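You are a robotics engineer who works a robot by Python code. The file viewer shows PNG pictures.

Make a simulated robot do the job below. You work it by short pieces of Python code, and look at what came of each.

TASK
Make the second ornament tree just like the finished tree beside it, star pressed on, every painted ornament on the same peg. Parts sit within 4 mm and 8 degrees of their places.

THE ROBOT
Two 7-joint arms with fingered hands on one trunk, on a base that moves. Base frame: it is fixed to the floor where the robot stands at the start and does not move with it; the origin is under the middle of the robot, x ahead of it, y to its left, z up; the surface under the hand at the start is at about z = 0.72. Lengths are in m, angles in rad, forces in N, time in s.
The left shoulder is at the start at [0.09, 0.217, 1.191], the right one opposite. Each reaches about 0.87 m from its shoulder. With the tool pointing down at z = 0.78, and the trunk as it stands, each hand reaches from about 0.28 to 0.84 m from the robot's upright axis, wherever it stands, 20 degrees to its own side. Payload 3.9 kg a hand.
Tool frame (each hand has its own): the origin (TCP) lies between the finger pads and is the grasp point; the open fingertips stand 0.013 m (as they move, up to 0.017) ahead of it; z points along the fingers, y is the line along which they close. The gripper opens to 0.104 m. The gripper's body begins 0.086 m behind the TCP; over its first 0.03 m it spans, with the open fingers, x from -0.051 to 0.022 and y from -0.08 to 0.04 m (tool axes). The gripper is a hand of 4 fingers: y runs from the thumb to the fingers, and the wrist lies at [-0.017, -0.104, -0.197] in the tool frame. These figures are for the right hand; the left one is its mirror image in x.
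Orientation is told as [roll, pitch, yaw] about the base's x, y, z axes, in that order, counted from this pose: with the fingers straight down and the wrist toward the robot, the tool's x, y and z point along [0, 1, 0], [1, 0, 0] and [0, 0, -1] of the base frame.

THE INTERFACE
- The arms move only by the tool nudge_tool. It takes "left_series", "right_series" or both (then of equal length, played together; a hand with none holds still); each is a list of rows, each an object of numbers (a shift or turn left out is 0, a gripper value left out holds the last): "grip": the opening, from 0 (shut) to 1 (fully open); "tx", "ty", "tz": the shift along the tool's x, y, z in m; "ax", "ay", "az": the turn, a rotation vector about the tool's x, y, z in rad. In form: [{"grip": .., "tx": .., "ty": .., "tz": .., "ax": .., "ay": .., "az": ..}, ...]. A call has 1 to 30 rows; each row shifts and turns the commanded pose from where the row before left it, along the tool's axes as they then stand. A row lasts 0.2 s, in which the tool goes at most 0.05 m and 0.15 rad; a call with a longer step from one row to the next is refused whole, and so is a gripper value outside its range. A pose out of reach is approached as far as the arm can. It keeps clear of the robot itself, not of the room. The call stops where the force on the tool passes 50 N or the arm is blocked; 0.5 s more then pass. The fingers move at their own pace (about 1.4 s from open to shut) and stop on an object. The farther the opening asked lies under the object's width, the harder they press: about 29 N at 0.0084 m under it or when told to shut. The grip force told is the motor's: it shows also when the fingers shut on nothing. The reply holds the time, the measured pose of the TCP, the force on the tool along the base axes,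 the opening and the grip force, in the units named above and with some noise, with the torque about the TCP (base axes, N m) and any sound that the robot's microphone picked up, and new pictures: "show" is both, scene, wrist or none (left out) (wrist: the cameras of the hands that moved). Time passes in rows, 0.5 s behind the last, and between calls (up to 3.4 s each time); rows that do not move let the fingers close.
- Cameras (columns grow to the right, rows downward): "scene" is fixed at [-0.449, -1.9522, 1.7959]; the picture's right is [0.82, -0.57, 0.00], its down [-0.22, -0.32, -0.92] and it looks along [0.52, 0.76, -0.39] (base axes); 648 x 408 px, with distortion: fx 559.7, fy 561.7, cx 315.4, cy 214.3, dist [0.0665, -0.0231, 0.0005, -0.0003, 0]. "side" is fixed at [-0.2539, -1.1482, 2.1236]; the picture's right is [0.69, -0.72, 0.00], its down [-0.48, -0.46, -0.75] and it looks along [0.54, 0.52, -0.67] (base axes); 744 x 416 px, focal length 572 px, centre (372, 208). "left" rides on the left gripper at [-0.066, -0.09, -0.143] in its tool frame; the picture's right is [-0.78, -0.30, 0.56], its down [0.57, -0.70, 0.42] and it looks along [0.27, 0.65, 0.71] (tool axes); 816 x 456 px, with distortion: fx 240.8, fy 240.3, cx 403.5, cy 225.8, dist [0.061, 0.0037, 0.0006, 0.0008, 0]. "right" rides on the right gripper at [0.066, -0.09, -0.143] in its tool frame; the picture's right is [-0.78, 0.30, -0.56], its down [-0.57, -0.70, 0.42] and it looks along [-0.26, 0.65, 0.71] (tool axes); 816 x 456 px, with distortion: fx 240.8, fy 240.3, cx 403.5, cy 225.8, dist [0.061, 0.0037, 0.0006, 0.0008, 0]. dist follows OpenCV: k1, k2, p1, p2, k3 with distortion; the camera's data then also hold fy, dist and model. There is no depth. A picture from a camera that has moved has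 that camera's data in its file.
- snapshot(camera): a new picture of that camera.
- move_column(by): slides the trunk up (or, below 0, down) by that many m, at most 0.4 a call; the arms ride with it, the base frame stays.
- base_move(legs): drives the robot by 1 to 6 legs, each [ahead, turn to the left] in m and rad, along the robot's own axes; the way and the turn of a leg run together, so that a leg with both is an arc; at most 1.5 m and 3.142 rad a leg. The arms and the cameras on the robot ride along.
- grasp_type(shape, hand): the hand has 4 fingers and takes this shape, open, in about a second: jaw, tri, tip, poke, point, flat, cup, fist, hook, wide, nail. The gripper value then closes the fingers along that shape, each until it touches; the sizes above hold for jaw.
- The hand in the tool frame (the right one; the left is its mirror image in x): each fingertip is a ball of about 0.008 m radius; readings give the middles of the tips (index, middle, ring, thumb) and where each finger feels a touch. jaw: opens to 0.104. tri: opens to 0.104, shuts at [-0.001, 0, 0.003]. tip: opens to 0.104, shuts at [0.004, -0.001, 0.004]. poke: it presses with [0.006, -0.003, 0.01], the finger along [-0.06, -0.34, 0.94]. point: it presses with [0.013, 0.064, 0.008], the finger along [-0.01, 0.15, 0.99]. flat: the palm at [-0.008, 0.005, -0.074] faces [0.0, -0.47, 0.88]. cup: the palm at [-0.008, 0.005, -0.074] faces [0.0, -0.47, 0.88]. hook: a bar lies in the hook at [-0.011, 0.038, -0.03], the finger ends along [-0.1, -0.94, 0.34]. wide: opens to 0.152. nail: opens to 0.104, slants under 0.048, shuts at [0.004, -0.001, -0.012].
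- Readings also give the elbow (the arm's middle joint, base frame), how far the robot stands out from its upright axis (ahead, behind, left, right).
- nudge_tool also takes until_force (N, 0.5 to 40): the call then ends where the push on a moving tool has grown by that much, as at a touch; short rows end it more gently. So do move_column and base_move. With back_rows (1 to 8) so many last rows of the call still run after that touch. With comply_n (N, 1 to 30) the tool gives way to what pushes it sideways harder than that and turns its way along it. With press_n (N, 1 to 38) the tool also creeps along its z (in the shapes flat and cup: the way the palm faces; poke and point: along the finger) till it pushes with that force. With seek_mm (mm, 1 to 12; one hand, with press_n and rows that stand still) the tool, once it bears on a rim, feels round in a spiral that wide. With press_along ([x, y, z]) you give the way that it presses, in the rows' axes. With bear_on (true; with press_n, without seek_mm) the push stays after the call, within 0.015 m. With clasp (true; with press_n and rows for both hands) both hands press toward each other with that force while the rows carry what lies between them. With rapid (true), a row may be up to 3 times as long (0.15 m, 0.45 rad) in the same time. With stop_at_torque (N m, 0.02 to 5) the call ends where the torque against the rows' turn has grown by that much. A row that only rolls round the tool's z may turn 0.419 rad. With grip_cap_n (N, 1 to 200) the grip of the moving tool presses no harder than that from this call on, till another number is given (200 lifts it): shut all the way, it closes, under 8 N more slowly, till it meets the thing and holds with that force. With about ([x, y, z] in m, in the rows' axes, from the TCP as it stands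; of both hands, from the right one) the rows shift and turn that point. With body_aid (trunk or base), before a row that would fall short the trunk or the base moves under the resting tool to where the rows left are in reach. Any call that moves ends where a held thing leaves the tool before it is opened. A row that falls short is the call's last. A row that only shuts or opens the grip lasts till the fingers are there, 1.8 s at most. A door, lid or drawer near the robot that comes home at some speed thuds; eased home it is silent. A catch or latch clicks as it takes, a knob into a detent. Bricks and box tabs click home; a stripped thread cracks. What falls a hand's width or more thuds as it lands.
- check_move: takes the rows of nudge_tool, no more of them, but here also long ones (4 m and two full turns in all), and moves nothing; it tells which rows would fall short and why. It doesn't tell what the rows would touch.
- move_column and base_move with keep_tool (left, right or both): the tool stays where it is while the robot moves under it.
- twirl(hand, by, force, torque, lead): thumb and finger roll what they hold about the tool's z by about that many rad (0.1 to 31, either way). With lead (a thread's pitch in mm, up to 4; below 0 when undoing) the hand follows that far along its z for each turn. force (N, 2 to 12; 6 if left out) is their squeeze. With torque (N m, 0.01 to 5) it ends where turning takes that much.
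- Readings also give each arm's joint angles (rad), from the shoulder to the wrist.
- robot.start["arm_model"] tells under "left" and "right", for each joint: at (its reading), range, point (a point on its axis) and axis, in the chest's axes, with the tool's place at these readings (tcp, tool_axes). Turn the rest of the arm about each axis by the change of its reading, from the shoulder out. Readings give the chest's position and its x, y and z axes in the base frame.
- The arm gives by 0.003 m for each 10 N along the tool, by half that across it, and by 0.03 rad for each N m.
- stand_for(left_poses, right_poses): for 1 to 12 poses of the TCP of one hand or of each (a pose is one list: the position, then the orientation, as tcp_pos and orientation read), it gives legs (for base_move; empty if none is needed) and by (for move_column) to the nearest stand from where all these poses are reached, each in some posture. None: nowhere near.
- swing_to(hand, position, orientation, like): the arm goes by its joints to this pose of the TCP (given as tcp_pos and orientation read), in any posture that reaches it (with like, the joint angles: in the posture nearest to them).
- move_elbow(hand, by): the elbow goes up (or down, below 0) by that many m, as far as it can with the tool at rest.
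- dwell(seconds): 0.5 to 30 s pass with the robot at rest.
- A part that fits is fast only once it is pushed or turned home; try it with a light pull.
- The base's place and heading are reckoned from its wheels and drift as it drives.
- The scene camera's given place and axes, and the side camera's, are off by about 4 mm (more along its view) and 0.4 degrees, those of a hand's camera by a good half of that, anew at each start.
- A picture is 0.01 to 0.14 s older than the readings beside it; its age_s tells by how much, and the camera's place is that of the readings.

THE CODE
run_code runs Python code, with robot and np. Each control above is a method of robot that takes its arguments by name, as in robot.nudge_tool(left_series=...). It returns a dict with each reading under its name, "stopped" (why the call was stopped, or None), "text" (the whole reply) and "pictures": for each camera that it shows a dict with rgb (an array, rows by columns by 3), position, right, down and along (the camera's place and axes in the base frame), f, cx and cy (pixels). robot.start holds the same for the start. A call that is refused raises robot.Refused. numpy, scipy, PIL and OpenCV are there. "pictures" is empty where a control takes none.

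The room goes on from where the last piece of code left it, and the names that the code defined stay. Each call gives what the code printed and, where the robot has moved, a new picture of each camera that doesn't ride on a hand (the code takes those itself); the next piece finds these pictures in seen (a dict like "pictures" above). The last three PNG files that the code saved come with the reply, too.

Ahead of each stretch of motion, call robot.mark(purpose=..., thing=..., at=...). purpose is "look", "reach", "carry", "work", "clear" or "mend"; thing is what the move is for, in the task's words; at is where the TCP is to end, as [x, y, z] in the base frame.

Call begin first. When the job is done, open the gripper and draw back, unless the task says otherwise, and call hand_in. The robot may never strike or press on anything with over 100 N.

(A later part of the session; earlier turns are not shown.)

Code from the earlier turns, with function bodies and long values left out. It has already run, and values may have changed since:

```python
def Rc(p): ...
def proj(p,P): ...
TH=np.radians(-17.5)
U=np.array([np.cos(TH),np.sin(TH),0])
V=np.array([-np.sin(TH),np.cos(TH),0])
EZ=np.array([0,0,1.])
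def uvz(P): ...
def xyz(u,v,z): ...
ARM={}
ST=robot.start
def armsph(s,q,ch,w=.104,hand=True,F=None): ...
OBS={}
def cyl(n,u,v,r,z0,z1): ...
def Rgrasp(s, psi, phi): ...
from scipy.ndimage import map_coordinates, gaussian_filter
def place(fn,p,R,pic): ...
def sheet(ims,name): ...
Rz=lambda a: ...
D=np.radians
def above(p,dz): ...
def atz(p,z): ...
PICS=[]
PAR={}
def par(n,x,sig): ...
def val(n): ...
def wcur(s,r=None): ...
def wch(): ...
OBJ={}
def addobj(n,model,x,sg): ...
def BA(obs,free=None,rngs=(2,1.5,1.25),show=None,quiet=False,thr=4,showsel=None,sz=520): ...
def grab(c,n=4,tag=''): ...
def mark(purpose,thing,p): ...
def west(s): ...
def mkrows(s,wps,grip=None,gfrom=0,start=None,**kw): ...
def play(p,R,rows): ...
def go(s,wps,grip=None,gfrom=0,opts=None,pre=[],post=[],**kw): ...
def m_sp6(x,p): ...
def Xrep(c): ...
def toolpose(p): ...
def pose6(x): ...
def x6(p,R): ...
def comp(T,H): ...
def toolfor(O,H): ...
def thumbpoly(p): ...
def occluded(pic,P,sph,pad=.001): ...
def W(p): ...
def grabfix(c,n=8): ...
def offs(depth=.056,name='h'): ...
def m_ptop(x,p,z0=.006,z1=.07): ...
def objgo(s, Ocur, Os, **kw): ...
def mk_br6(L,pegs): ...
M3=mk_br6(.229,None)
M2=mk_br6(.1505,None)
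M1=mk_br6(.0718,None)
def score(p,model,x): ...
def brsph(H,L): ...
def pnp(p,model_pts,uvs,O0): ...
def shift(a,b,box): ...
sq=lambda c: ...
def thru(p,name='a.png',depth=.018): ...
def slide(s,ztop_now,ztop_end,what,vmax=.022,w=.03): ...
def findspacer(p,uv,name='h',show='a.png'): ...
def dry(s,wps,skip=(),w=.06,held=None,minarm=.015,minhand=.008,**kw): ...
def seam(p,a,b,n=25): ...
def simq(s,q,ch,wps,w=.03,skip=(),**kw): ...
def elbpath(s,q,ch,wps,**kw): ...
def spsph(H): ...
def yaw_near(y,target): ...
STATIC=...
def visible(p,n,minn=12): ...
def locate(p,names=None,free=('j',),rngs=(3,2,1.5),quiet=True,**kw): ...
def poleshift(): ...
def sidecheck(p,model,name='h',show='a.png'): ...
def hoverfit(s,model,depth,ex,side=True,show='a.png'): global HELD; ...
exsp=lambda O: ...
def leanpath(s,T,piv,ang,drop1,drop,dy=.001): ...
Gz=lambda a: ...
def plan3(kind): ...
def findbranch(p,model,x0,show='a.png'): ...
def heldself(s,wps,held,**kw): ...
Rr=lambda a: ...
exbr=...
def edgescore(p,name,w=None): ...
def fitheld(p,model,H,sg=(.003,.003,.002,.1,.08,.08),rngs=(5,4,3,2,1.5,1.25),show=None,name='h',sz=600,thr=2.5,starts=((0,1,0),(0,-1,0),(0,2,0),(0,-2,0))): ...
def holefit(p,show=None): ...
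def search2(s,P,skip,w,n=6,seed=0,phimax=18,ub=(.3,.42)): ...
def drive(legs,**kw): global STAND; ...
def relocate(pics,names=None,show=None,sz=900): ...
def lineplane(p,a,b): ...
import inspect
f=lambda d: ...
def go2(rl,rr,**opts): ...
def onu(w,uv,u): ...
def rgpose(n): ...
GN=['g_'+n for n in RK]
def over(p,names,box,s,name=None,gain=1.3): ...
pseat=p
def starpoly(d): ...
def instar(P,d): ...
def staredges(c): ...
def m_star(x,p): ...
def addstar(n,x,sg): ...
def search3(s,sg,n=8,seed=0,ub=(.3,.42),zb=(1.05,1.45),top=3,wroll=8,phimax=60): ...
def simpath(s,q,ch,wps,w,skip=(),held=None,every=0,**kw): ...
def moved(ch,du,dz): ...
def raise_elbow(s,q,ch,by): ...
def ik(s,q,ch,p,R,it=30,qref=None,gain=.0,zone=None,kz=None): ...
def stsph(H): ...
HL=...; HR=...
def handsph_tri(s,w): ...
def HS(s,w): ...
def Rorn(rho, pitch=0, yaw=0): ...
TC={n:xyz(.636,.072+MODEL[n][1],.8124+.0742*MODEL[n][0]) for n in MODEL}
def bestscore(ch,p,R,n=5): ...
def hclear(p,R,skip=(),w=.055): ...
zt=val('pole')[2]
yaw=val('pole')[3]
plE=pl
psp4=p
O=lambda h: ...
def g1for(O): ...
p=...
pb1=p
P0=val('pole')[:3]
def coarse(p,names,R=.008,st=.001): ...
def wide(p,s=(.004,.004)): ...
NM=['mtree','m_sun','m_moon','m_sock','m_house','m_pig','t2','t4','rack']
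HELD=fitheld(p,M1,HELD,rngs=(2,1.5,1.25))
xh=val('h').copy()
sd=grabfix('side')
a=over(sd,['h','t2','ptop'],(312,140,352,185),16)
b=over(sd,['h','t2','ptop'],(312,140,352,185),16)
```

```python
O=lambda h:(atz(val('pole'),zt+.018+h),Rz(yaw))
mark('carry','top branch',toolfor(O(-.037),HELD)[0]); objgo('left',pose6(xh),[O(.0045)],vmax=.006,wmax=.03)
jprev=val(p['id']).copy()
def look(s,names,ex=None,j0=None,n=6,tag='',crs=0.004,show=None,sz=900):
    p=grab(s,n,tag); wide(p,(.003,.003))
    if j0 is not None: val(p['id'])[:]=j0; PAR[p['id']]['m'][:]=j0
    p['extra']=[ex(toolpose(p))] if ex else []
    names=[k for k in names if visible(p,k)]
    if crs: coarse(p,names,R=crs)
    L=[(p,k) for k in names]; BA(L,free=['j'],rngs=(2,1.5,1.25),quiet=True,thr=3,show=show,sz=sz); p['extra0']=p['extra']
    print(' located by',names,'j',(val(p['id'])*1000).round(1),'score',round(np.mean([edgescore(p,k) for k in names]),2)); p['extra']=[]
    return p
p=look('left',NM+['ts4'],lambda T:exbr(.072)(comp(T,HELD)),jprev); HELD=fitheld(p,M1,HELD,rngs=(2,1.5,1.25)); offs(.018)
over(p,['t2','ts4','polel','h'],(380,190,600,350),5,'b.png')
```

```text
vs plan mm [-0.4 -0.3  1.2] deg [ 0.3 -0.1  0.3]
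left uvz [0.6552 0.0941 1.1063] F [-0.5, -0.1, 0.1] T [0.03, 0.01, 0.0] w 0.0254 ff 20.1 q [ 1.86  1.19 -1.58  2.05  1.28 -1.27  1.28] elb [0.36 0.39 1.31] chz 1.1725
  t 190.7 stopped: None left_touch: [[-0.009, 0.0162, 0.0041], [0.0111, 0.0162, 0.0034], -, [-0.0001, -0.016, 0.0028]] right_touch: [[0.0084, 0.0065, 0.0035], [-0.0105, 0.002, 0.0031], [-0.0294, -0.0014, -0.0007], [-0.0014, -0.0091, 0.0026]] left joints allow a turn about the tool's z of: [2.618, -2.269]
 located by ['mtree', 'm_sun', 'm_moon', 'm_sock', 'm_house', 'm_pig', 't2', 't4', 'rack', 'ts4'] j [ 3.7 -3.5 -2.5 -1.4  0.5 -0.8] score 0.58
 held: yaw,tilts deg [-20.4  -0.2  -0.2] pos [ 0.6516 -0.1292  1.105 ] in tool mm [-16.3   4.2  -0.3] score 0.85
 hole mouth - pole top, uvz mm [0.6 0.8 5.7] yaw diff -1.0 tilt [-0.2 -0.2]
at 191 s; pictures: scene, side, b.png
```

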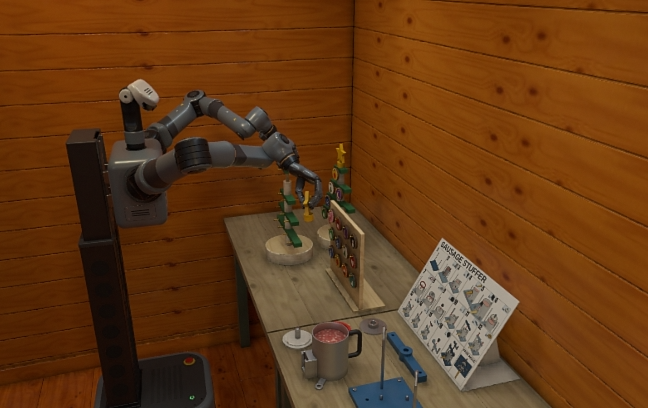

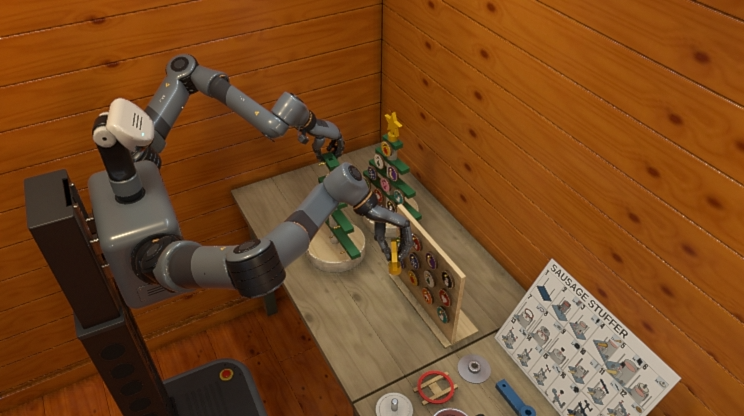

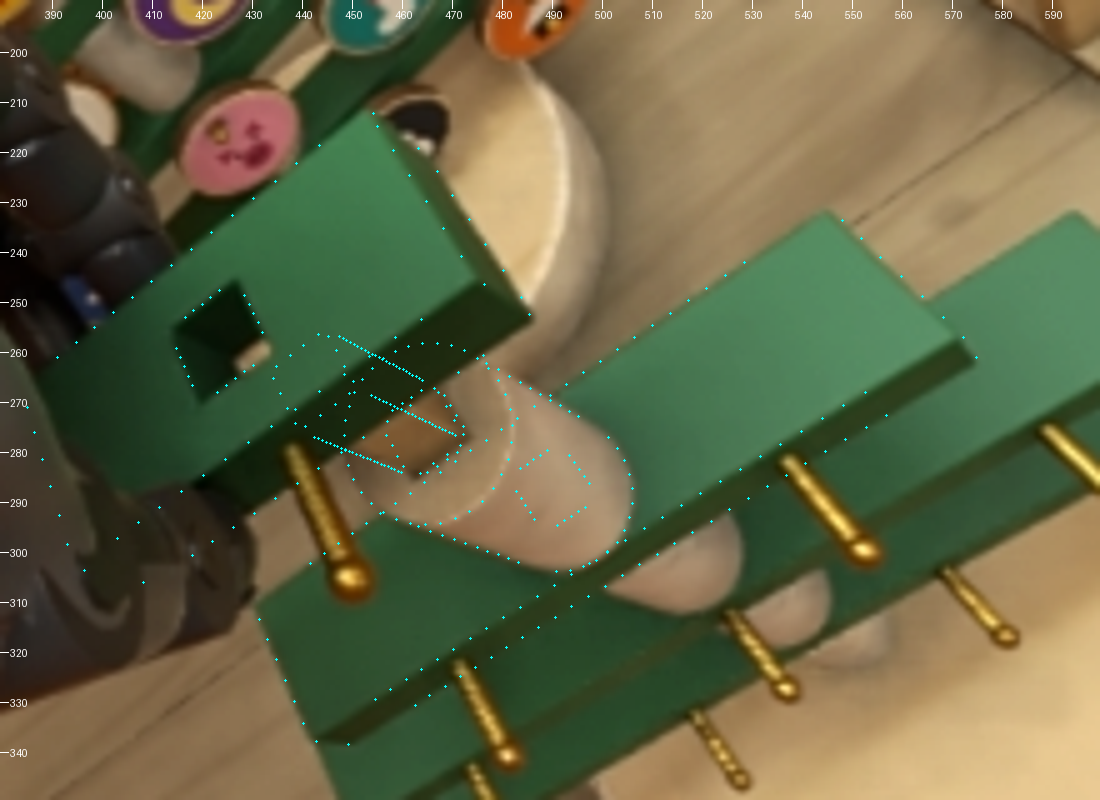

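```python
Ocur=pose6(val('h')); Oa=lambda h:(atz(val('pole'),zt+.018+h)+.25*(atz(Ocur[0],0)-atz(val('pole'),0)),Rz(yaw))
r=objgo('left',Ocur,[Oa(.002),Oa(-.040)],vmax=.005,wmax=.03,blend=.002,opts=dict(until_force=3))
p=look('left',NM,lambda T:exbr(.072)(comp(T,HELD)),jprev); HELD=fitheld(p,M1,HELD,rngs=(3,2,1.5,1.25)); offs(.018)
over(p,['t2','ptop','h'],(360,170,600,350),5,'b.png')
```

```text
vs plan mm [-0.4  1.7 35.8] deg [0.3 0.1 0.1]
left uvz [0.6543 0.0952 1.0958] F [0.8, -0.6, -0.6] T [0.01, 0.0, 0.03] w 0.0251 ff 19.9 q [ 1.86  1.18 -1.61  2.05  1.28 -1.27  1.3 ] elb [0.35 0.39 1.31] chz 1.172
  t 192.1 stopped: stopped in row 5 (left hand): the force on the tool changed by as much as was asked; the commanded pose now lies on the row's line, as far along as the tool got left_touch: [[-0.0084, 0.0168, 0.003], [0.0118, 0.0172, 0.0035], -, [-0.0007, -0.016, 0.0034]] right_touch: [[0.0087, 0.0062, 0.0038], [-0.0108, 0.0014, 0.0027], [-0.0285, -0.002, -0.001], [-0.0009, -0.009, 0.0036]] left joints allow a turn about the tool's z of: [2.618, -2.269] stopped in row 5 (left hand): the force on the tool changed by as much as was asked; the commanded pose now lies on the row's line, as far along as the tool got
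 located by ['mtree', 'm_sun', 'm_moon', 'm_sock', 'm_house', 'm_pig', 't2', 't4', 'rack'] j [ 3.4 -3.9 -1.7  1.2  0.8 -0.9] score 0.57
 held: yaw,tilts deg [-18.7  -0.7   0.3] pos [ 0.6519 -0.1302  1.0953] in tool mm [-16.5   4.8  -0.6] score 0.88
 hole mouth - pole top, uvz mm [ 1.  -0.3 -4. ] yaw diff 0.6 tilt [-0.7  0.3]
at 192 s; pictures: scene, side, b.png
```

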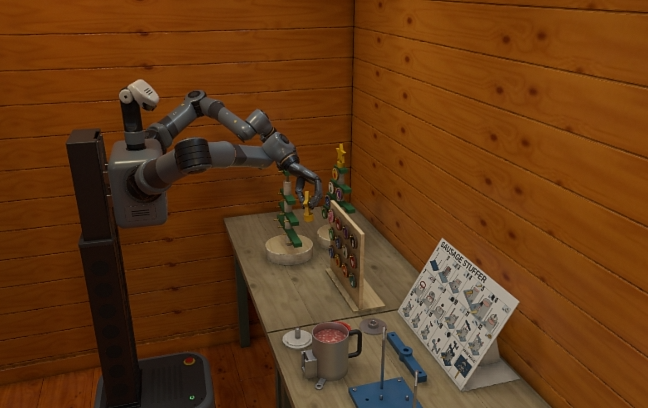

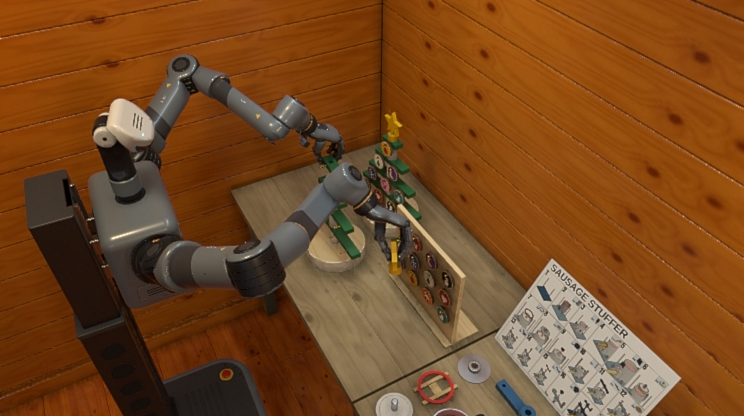

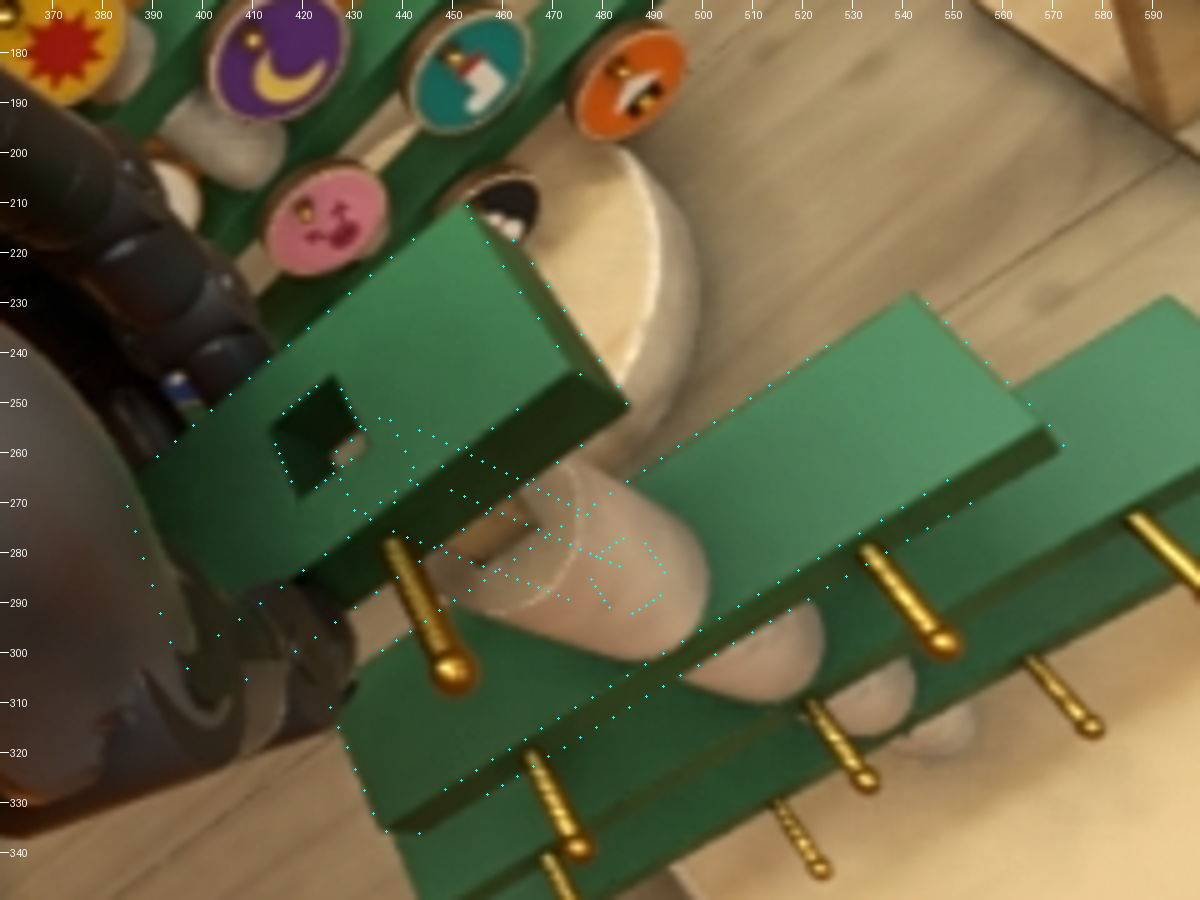

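```python
Tw=west('left'); d=val('h')[2]-1.0625
r=go('left',[(above(Tw[0],-.006)-U*.0004,Tw[1]),(above(Tw[0],-(d+.003))-U*.0004,Tw[1])],vmax=.005,blend=.002,ease=False,opts=dict(until_force=3.5))
p=look('left',NM,lambda T:exbr(.072)(comp(T,HELD)),jprev); HELD=fitheld(p,M1,HELD,rngs=(3,2,1.5,1.25)); offs(.018)
over(p,['t2','ptop','h'],(360,170,600,350),5,'b.png'); pb1s=p; xt1=val('h').copy()
```

```text
vs plan mm [ 0.6 -0.6  3.1] deg [-0.3 -0.2  0.3]
left uvz [0.6545 0.0947 1.0631] F [2.2, -1.9, 1.0] T [-0.03, -0.07, 0.09] w 0.0251 ff 20.3 q [ 1.81  1.17 -1.64  2.08  1.19 -1.24  1.36] elb [0.36 0.39 1.3 ] chz 1.172
  t 194.5 stopped: stopped in row 8 (left hand): the force on the tool changed by as much as was asked; the commanded pose now lies on the row's line, as far along as the tool got left_touch: [[-0.0088, 0.0167, 0.0048], [0.0102, 0.0171, 0.0048], -, [-0.0003, -0.0144, 0.0031]] right_touch: [[0.0076, 0.0043, 0.0044], [-0.0096, 0.003, 0.0031], [-0.0286, -0.0018, -0.0013], [-0.0006, -0.0089, 0.0027]] left joints allow a turn about the tool's z of: [2.793, -2.443] stopped in row 8 (left hand): the force on the tool changed by as much as was asked; the commanded pose now lies on the row's line, as far along as the tool got
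 located by ['mtree', 'm_sun', 'm_moon', 'm_sock', 'm_house', 'm_pig', 't2', 't4', 'rack'] j [ 3.  -5.  -0.2  0.1  1.5 -2. ] score 0.54
 held: yaw,tilts deg [-17.9  -1.4   0.1] pos [ 0.6514 -0.1301  1.0634] in tool mm [-16.5   4.9  -1.6] score 0.58
 hole mouth - pole top, uvz mm [  0.6  -0.5 -35.9] yaw diff 1.5 tilt [-1.4  0.1]
at 194 s; pictures: scene, side, b.png
```

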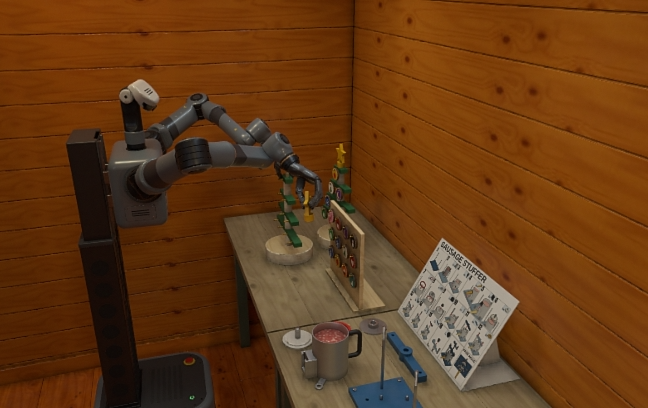

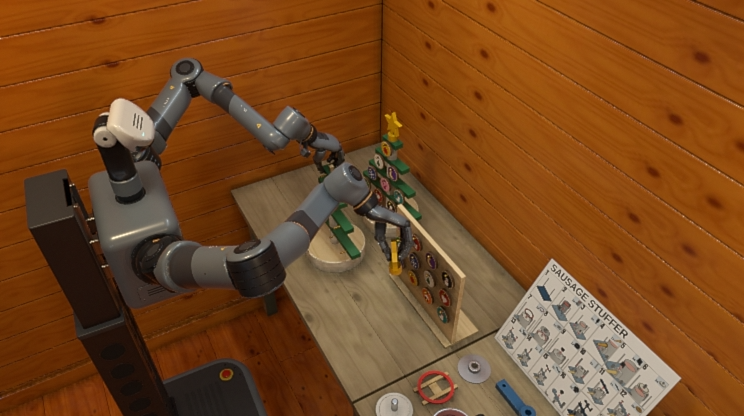

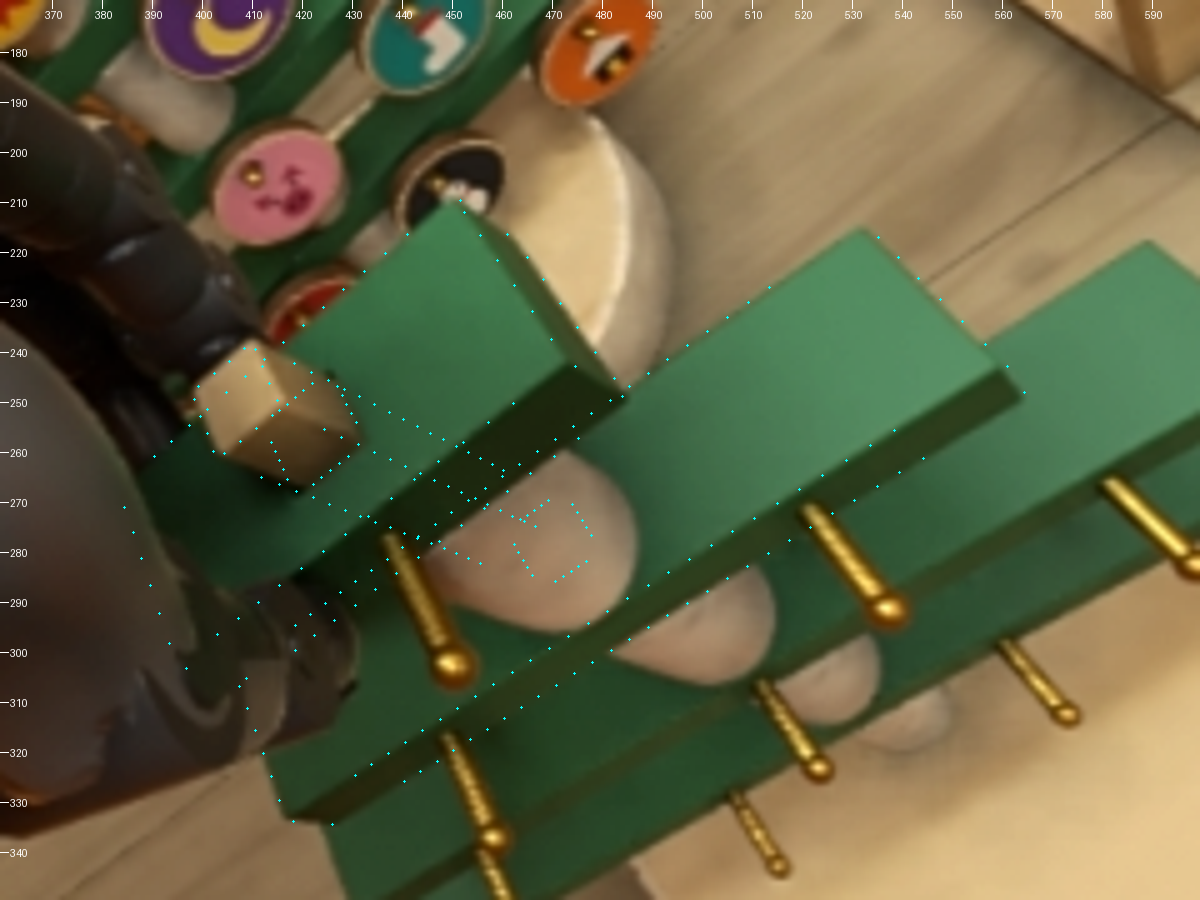

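```python
STACK=1.0634; cyl('stack',.66,.072,.017,.767,1.0634)
OBS['t1']=('b',np.array([.66,.072,1.0544]),np.array([.016,.036,.0095]),OBS['t3'][3])
def fakepic(s,T):
    t,Rx=Xrep(s); w=dict(W(PICS[-1] if PICS[-1]['cam']==s else [q for q in PICS if q['cam']==s][-1])); w['position']=T[0]+T[1]@t; M=T[1]@Rx; w['right'],w['down'],w['along']=M.T
    H=HS(s,.05)[:-1]; w['occ']=np.c_[H[:,:3]@T[1].T+T[0],H[:,3]]; return w
PTS=np.array([atz(val('pole'),1.09),atz(val('pole'),1.16)]+[TC[n]+EZ*.018-U*.01 for n in ('sun','moon','sock','house','flake','bell')])
for u,v,z,psi,phi in [(.68,.325,1.03,-188,-21),(.68,.325,1.03,-170,-21),(.70,.325,1.02,-170,-35),(.72,.31,1.02,-160,-30),(.70,.30,1.04,-150,-30)]:
    T=(xyz(u,v,z),Rgrasp('left',D(psi),D(phi))); w=fakepic('left',T); print((u,v,z,psi,phi),'cam',uvz(w['position']).round(2),proj(w,PTS).round().astype(int).tolist(),occluded(w,PTS,w['occ']).astype(int))
```

```text
(0.68, 0.325, 1.03, -188, -21) cam [0.58 0.43 1.14] [[303, 115], [234, 83], [340, 103], [380, 120], [407, 131], [427, 140], [447, 166], [495, 193]] [0 0 0 0 0 0 0 0]
(0.68, 0.325, 1.03, -170, -21) cam [0.55 0.39 1.14] [[325, 49], [245, -3], [370, 39], [415, 63], [444, 79], [466, 90], [480, 139], [524, 177]] [0 0 0 0 0 0 0 0]
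(0.7, 0.325, 1.02, -170, -35) cam [0.55 0.39 1.1 ] [[297, 31], [203, -5], [340, 4], [401, 20], [443, 29], [473, 36], [488, 90], [554, 124]] [0 0 0 0 0 0 0 0]
(0.72, 0.31, 1.02, -160, -30) cam [0.57 0.35 1.11] [[317, -55], [184, -150], [380, -86], [449, -45], [493, -21], [524, -5], [541, 72], [602, 126]] [0 0 0 0 0 0 0 0]
(0.7, 0.3, 1.04, -150, -30) cam [0.54 0.31 1.13] [[353, -57], [221, -160], [424, -87], [494, -56], [540, -37], [572, -25], [570, 94], [623, 151]] [0 0 0 0 0 0 0 0]
at 194 s; pictures: none, as the robot has not moved
```

```python
def simboth(rl,rr,wl=.05,wr=.012,heldr=None):
    n=max(len(rl),len(rr)); R={'left':rl+[{}]*(n-len(rl)),'right':rr+[{}]*(n-len(rr))}; q={s:np.array(ST[s+'_joint angles']) for s in ARM}; T={s:west(s) for s in ARM}; ch=wch(); m=9
    for i in range(n):
        S_={}
        for s,w in (('left',wl),('right',wr)):
            T[s]=play(*T[s],[R[s][i]]); q[s],e,F=ik(s,q[s],ch,*T[s]); S_[s]=armsph(s,q[s],ch,w,F=F)
        a,b=S_['left'],S_['right']
        if heldr is not None: b=np.vstack([b,np.c_[heldr[:,:3]@T['right'][1].T+T['right'][0],heldr[:,3]]])
        m=min(m,(np.linalg.norm(a[:,None,:3]-b[None,:,:3],axis=2)-a[:,None,3]-b[None,:,3]).min())
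    print(' between the arms',round(m,3)); return m
Tl=west('left'); PARK=(xyz(.68,.305,1.03),Rgrasp('left',D(-188),D(-21)))
wl=[(above(Tl[0],.03)+V*.012,Tl[1]),(above(Tl[0],.045)+V*.07,Rgrasp('left',D(-110),D(-10))),PARK]; kl=dict(vmax=.04,blend=.025)
pr=grab('right',6); HR=fitheld(pr,m_star,HR,rngs=(3,2,1.5,1.25))
Ts=toolfor((atz(val('pole'),zt+.014),Rz(yaw)),HR); wr=[(above(Ts[0],.022)-V*.07,Ts[1]),Ts]; kr=dict(vmax=.04,blend=.04)
okl=dry('left',wl,w=.05,minhand=-.002,**kl); okr=dry('right',wr,w=.012,held=stsph(HR),**kr)
rl=[{'grip':.48},{}]+mkrows('left',wl,**kl)[0]; rr=[{} for _ in range(7)]+mkrows('right',wr,**kr)[0]; print(len(rl),len(rr))
if okl and okr and simboth(rl,rr,heldr=stsph(HR))>.04:
    mark('carry','star',Ts[0]); go2(rl,rr)
    addobj('t1',M1,[P0[0],P0[1],1.063,xt1[3],0,0],[.001,.001,.001,.04,.01,.01])
    pl=grab('left',6); pr=grab('right',6)
    addstar('h',x6(*comp(toolpose(pr),HR)),[.003,.003,.002,.1,.08,.08])
    over(pl,['t1','t2','t4','ptop','h'],(150,0,600,300),3,'a.png'); over(pr,['t1','t2','t4','ptop','h','rack']+GN,(0,0,600,456),2.3,'b.png')
```

```text
held: yaw,tilts deg [-46.   -4.5  -1.9] pos [ 0.487  -0.5281  1.0617] in tool mm [21.7  2.4 45.1] score 0.65
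 left n=16 err=0.000 arm=(0.039, 'lwall', 5, 10) hand=(0.009, 't1', 7, 0) held=(9,) jm=(0.39, 4, 3) q=[ 1.48  1.5  -1.42  1.52  2.44 -1.12 -1.63] elb=[0.29 0.46 1.26]
 right n=13 err=0.000 arm=(0.222, 'pole', 11, 11) hand=(0.048, 'pole', 7, 12) held=(0.006, 'pole', 0, 12) jm=(0.45, 4, 0) q=[ 2.15  0.35 -1.67  1.35  1.5  -1.5   1.  ] elb=[ 0.38 -0.16  1.35]
   right hand would fall short: row 8, 9, 10, 11, 12, 13 (row 8: the arm would meet the other arm; short by 0.029 m and 0.035 rad; the last pose is in reach with the trunk moved by -0.05 m; with body_aid the robot looks for a place from which the rows are in reach)
18 20
at 194 s; pictures: scene, side
```

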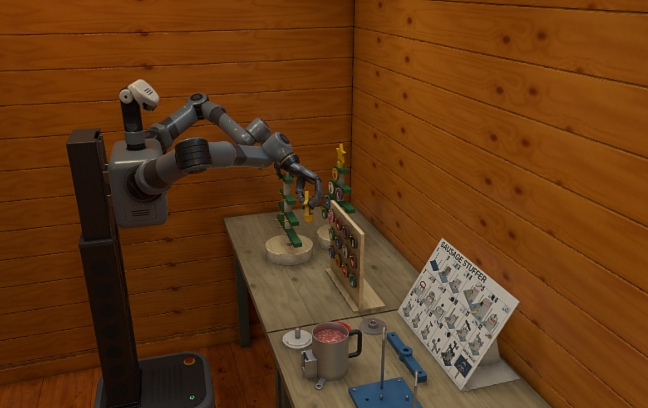

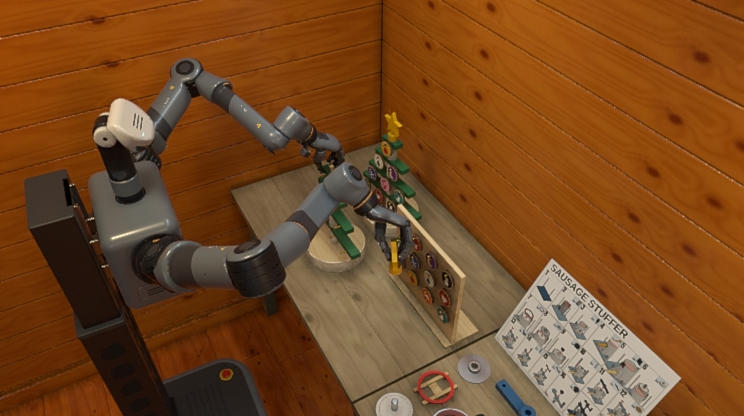

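```python
rr=[{} for _ in range(9)]+mkrows('right',wr,**kr)[0]; n=max(len(rl),len(rr))
t=robot.check_move(left_series=rl+[{}]*(n-len(rl)),right_series=rr+[{}]*(n-len(rr)))['text'].split('\n')[0]; print(t)
if t.startswith('every') and simboth(rl,rr,heldr=stsph(HR))>.04:
    mark('carry','star',Ts[0]); go2(rl,rr)
    addobj('t1',M1,[P0[0],P0[1],1.063,xt1[3],0,0],[.001,.001,.001,.04,.01,.01])
    pl=grab('left',6); pr=grab('right',6)
    addstar('h',x6(*comp(toolpose(pr),HR)),[.003,.003,.002,.1,.08,.08])
    over(pl,['t1','t2','t4','ptop','h'],(150,0,600,300),3,'a.png'); over(pr,['t1','t2','t4','ptop','h','rack']+GN,(0,0,600,456),2.3,'b.png')
```

```text
every row is in reach
 between the arms 0.135
  vs plan mm [-0.7 -1.1  0. ] deg [ 0.1  0.5 -0.4]
  vs plan mm [-0.2  0.7 -0.1] deg [ 0.2 -0.2 -0.4]
left uvz [0.6792 0.3039 1.03  ] F [-0.6, -0.1, 0.6] T [0.03, 0.01, -0.03] w 0.05 ff 0.1 q [ 1.44  1.49 -1.36  1.52  2.42 -1.14 -1.62] elb [0.29 0.46 1.26] chz 1.1719
right uvz [0.6604 0.0762 1.1452] F [0.3, 0.6, 0.4] T [-0.01, 0.02, -0.01] w 0.0035 ff 24.5 q [ 2.14  0.35 -1.66  1.35  1.48 -1.51  1.01] elb [ 0.38 -0.16  1.35] chz 1.1719
  t 200.4 stopped: None right_touch: [[0.0089, 0.0043, 0.004], [-0.0109, 0.0025, 0.0032], [-0.0292, -0.0013, 0.0002], [-0.0012, -0.0075, 0.0028]] left joints allow a turn about the tool's z of: [2.094, -0.873] right joints allow a turn about the tool's z of: [0.524, -1.396]
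at 200 s; pictures: scene, side, a.png, b.png
```

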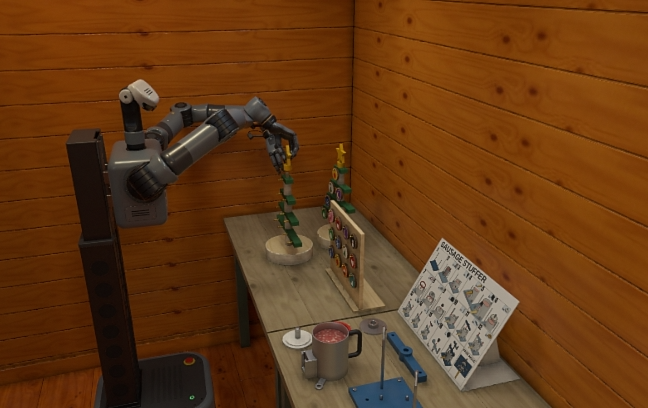

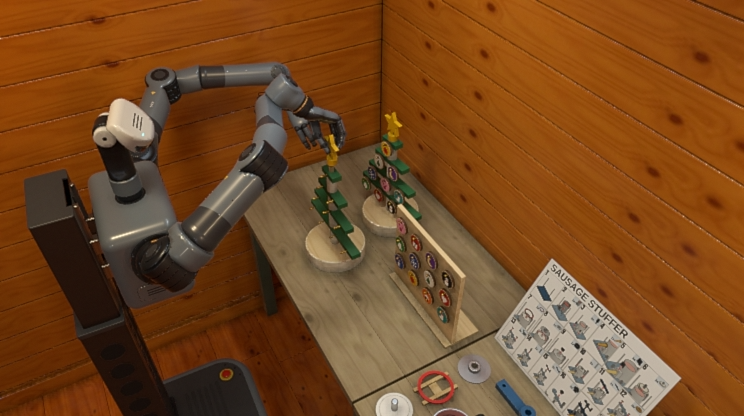

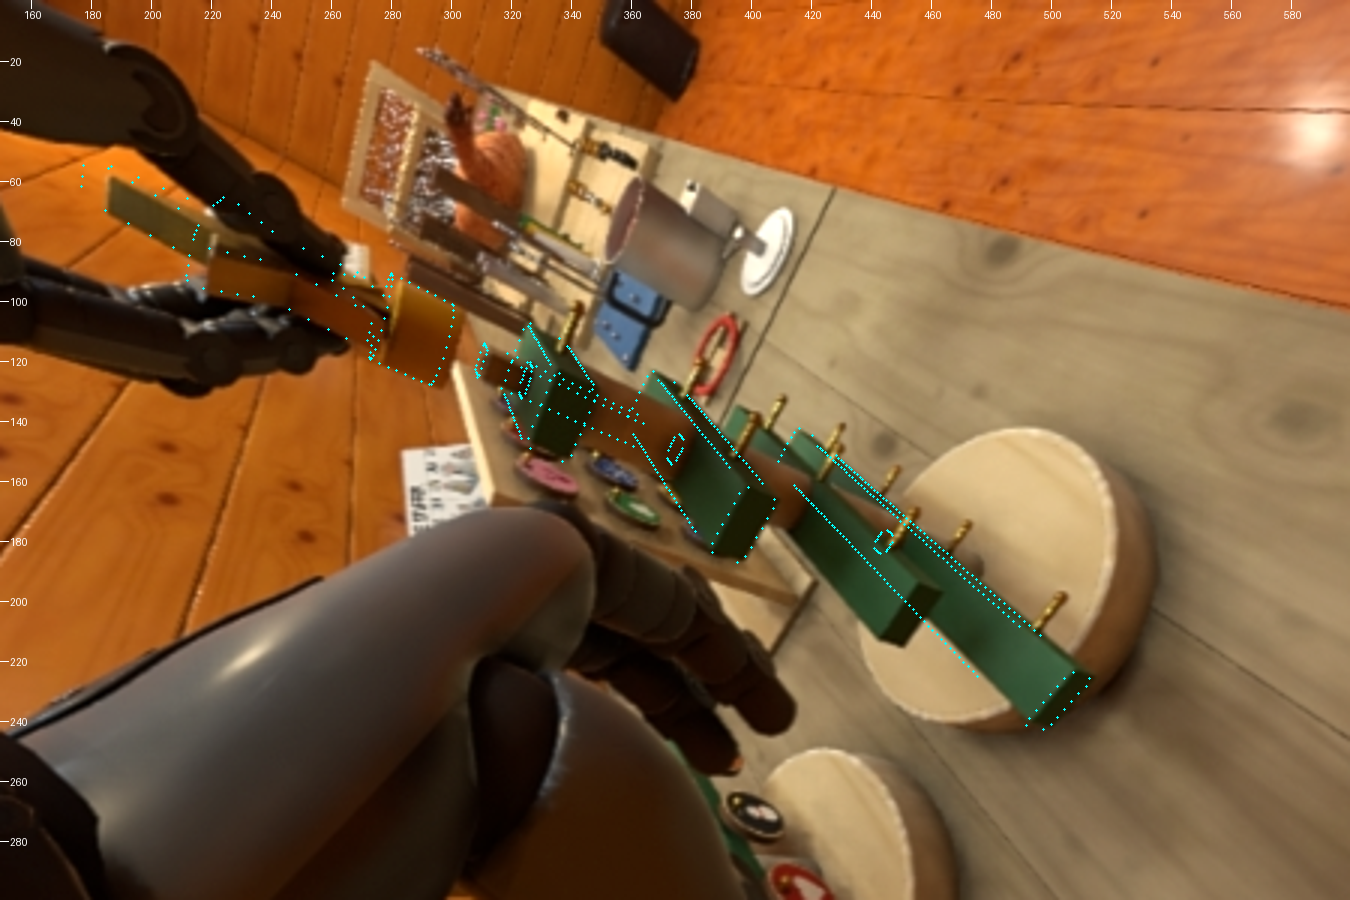

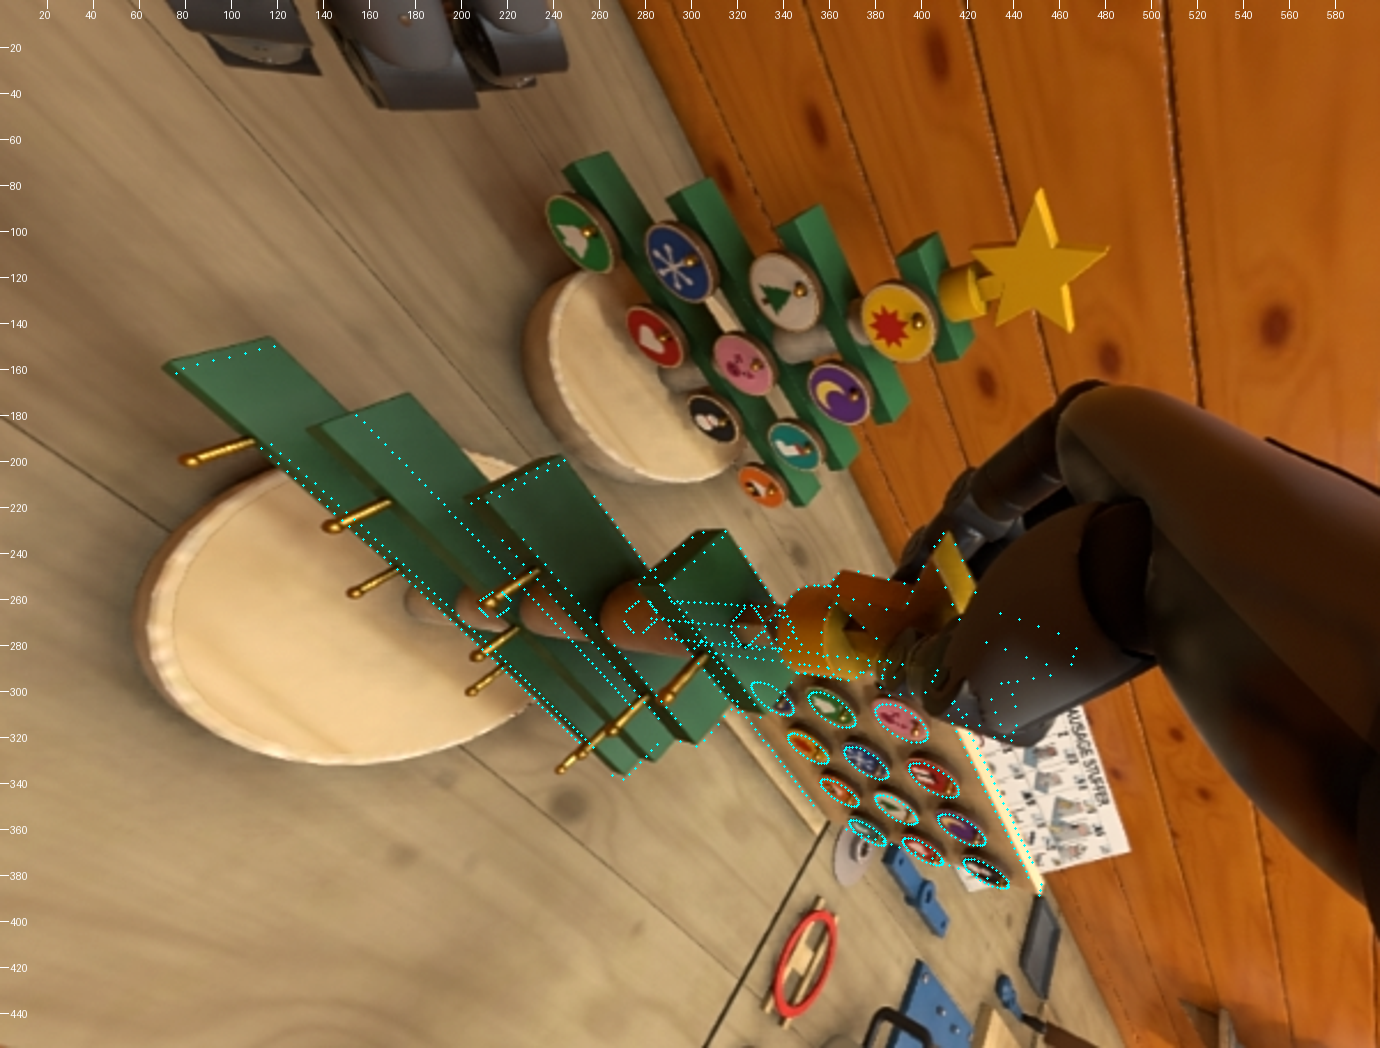

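```python
LB=[.307,.2288,.1505,.072]; PITCH=.0783; HUNG={}   # name -> (centre, R)
PEGY=[np.array([1.5,.5,-.5,-1.5])*PITCH,np.array([1,0,-1])*PITCH,np.array([.5,-.5])*PITCH,np.array([0.])]
for k,n in enumerate(['t4','t3','t2','t1']):
    x=val(n); par(f'T{k}',[P0[0],P0[1],.8402+.0743*k,x[3] if k!=1 else val('t2')[3],0,0],[.0007,.0007,.0007,.03,.004,.004])
def hidden(P,c):
    d=c-P; D_=np.linalg.norm(d,axis=1); d=d/D_[:,None]; h=np.zeros(len(P),bool)
    for k in range(4):
        o,R=pose6(val(f'T{k}')); a=(P-o)@R+[0,0,.009]; b=d@R; e=np.array([.016,LB[k]/2,.009])-.0004
        with np.errstate(divide='ignore',invalid='ignore'): t1=(-e-a)/b; t2=(e-a)/b
        lo=np.minimum(t1,t2).max(1); hi=np.maximum(t1,t2).min(1); h|=(lo<hi)&(hi>0)&(lo<D_)
    for r,z0,z1 in [(.0165,.767,1.045)]+TOPOCC:
        a=P[:,:2]-P0[:2]; b=d[:,:2]; A=(b*b).sum(1); B=(a*b).sum(1); C=(a*a).sum(1)-r*r; q=B*B-A*C; s=np.sqrt(np.maximum(q,0)); t1=np.maximum((-B-s)/A,.001); t2=(-B+s)/A
        za=P[:,2]+d[:,2]*t1; zb=P[:,2]+d[:,2]*t2; h|=(q>0)&(t2>t1)&(np.minimum(za,zb)<z1)&(np.maximum(za,zb)>z0)
    for cc,R in list(HUNG.values())+TMPDISC:
        for dz in (.004,-.004):
            t=((cc+R[:,2]*dz-P)@R[:,2])/(d@R[:,2]); X=P+d*t[:,None]; h|=(t>.001)&(np.linalg.norm(X-cc-R[:,2]*dz,axis=1)<.0275)
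    return h
TOPOCC=[(.009,1.06,1.082)]; TMPDISC=[]
def branchedges(k,c):
    L=LB[k]/2; E=[]; ys=np.linspace(-L+.004,L-.004,int(2*L/.008)); ys=ys[np.abs(ys[:,None]-PEGY[k]).min(1)>.006]
    for x in (-.016,.016):
        for z in (0,-.018):
            f1=c[0]*np.sign(x)>.016; f2=(c[2]>0) if z==0 else (c[2]<-.018)
            E+=[[x,y,z,0,1,0,f1 or f2] for y in ys]
    for y in (-L,L):
        f1=c[1]*np.sign(y)>L
        for z in (0,-.018): E+=[[x,y,z,1,0,0,f1 or ((c[2]>0) if z==0 else (c[2]<-.018))] for x in np.linspace(-.012,.012,5)]
        for x in (-.016,.016): E+=[[x,y,z,0,0,1,f1 or c[0]*np.sign(x)>.016] for z in (-.005,-.009,-.013)]
    return np.array(E,float)
def pegedges(k,c):
    E=[]
    for y in PEGY[k]:
        b=np.array([-.0353,y,-.009]); v=(c-b)/np.linalg.norm(c-b); e2=np.cross(v,[1,0,0]); e2/=np.linalg.norm(e2); e1=np.cross(v,e2); e1*=-np.sign(e1[0])
        for a in np.radians([-110,-75,-40,0,40,75,110]): E.append([*(b+.00325*(np.cos(a)*e1+np.sin(a)*e2)),*(-np.sin(a)*e1+np.cos(a)*e2),1])
        for sg in (1,-1):
            for x in (-.020,-.024,-.028): E.append([x,*(b+sg*e2*.0025)[1:],1,0,0,abs(v[0])<.85])
    return np.array(E,float)
def mk(fn,k):
    def f(p):
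        E=place(lambda c:fn(k,c),*pose6(val(f'T{k}')),p); E[:,6]*=~hidden(E[:,:3],p['position']); return E
    return f
for k in range(4): OBJ[f'B{k}']=([f'T{k}'],mk(branchedges,k)); OBJ[f'P{k}']=([f'T{k}'],mk(pegedges,k))
BN=[f'B{k}' for k in range(4)]; PN=[f'P{k}' for k in range(4)]
plS,prS=pl,pr; sdS=grabfix('side'); wide(plS,(.003,.003)); wide(prS,(.003,.003))
Ost=pose6(val('h')); prS['extra']=[np.c_[stsph((np.zeros(3),np.eye(3)))[:,:3]@Ost[1].T+Ost[0],stsph((np.zeros(3),np.eye(3)))[:,3]]]
print(coarse(plS,BN,R=.004),coarse(prS,BN+['mtree','m_sun','m_moon','m_flake','m_pig','m_heart'],R=.006))
pb1['extra']=[exbr(.072)(pose6(xh))]
L=[(plS,n) for n in BN+PN+['ptop']]+[(prS,n) for n in BN+PN+['mtree','m_sun','m_moon','m_flake','m_pig','m_heart','m_sock','m_bell']]+[(pb1,n) for n in BN[:3]+PN[:3]+['mtree','m_sun','m_moon','m_sock','m_house']]+[(psp4,n) for n in BN[:3]+PN[:3]+['polel','m_house','m_sock']]+[(pseat,n) for n in BN[:2]+PN[:2]+['mtree','m_flake','m_pig','m_bell','ptop']]
BA(L,free=['j','T0','T1','T2','T3'],rngs=(2.5,2,1.5,1.25),quiet=True,thr=3)
for k in range(4): print(k,uvz(val(f'T{k}')[:3]),np.degrees(val(f'T{k}')[3:]-[TH,0,0]).round(2))
over(plS,BN+PN+['ptop'],(290,90,530,260),5.5,'a.png'); over(prS,BN+PN+['ptop'],(60,130,370,350),4.5,'b.png'); print(val(plS['id']),val(prS['id']))
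```

```text
(np.float64(7.449348525233151), np.float64(-0.001), np.float64(0.002)) (np.float64(7.052459575838482), np.float64(0.002), np.float64(0.002))
0 [0.6601 0.0719 0.8408] [-0.2   0.04  0.08]
1 [0.6599 0.0723 0.915 ] [-0.47  0.07  0.14]
2 [0.66   0.0719 0.9886] [-1.05  0.28 -0.25]
3 [0.6598 0.071  1.0633] [ 1.21 -0.22 -0.04]
[ 0.0002  0.002  -0.0004 -0.0056  0.0036  0.001 ] [0.0004 0.0012 0.0038 0.0034 0.0034 0.0006]
at 200 s; pictures: a.png, b.png
```

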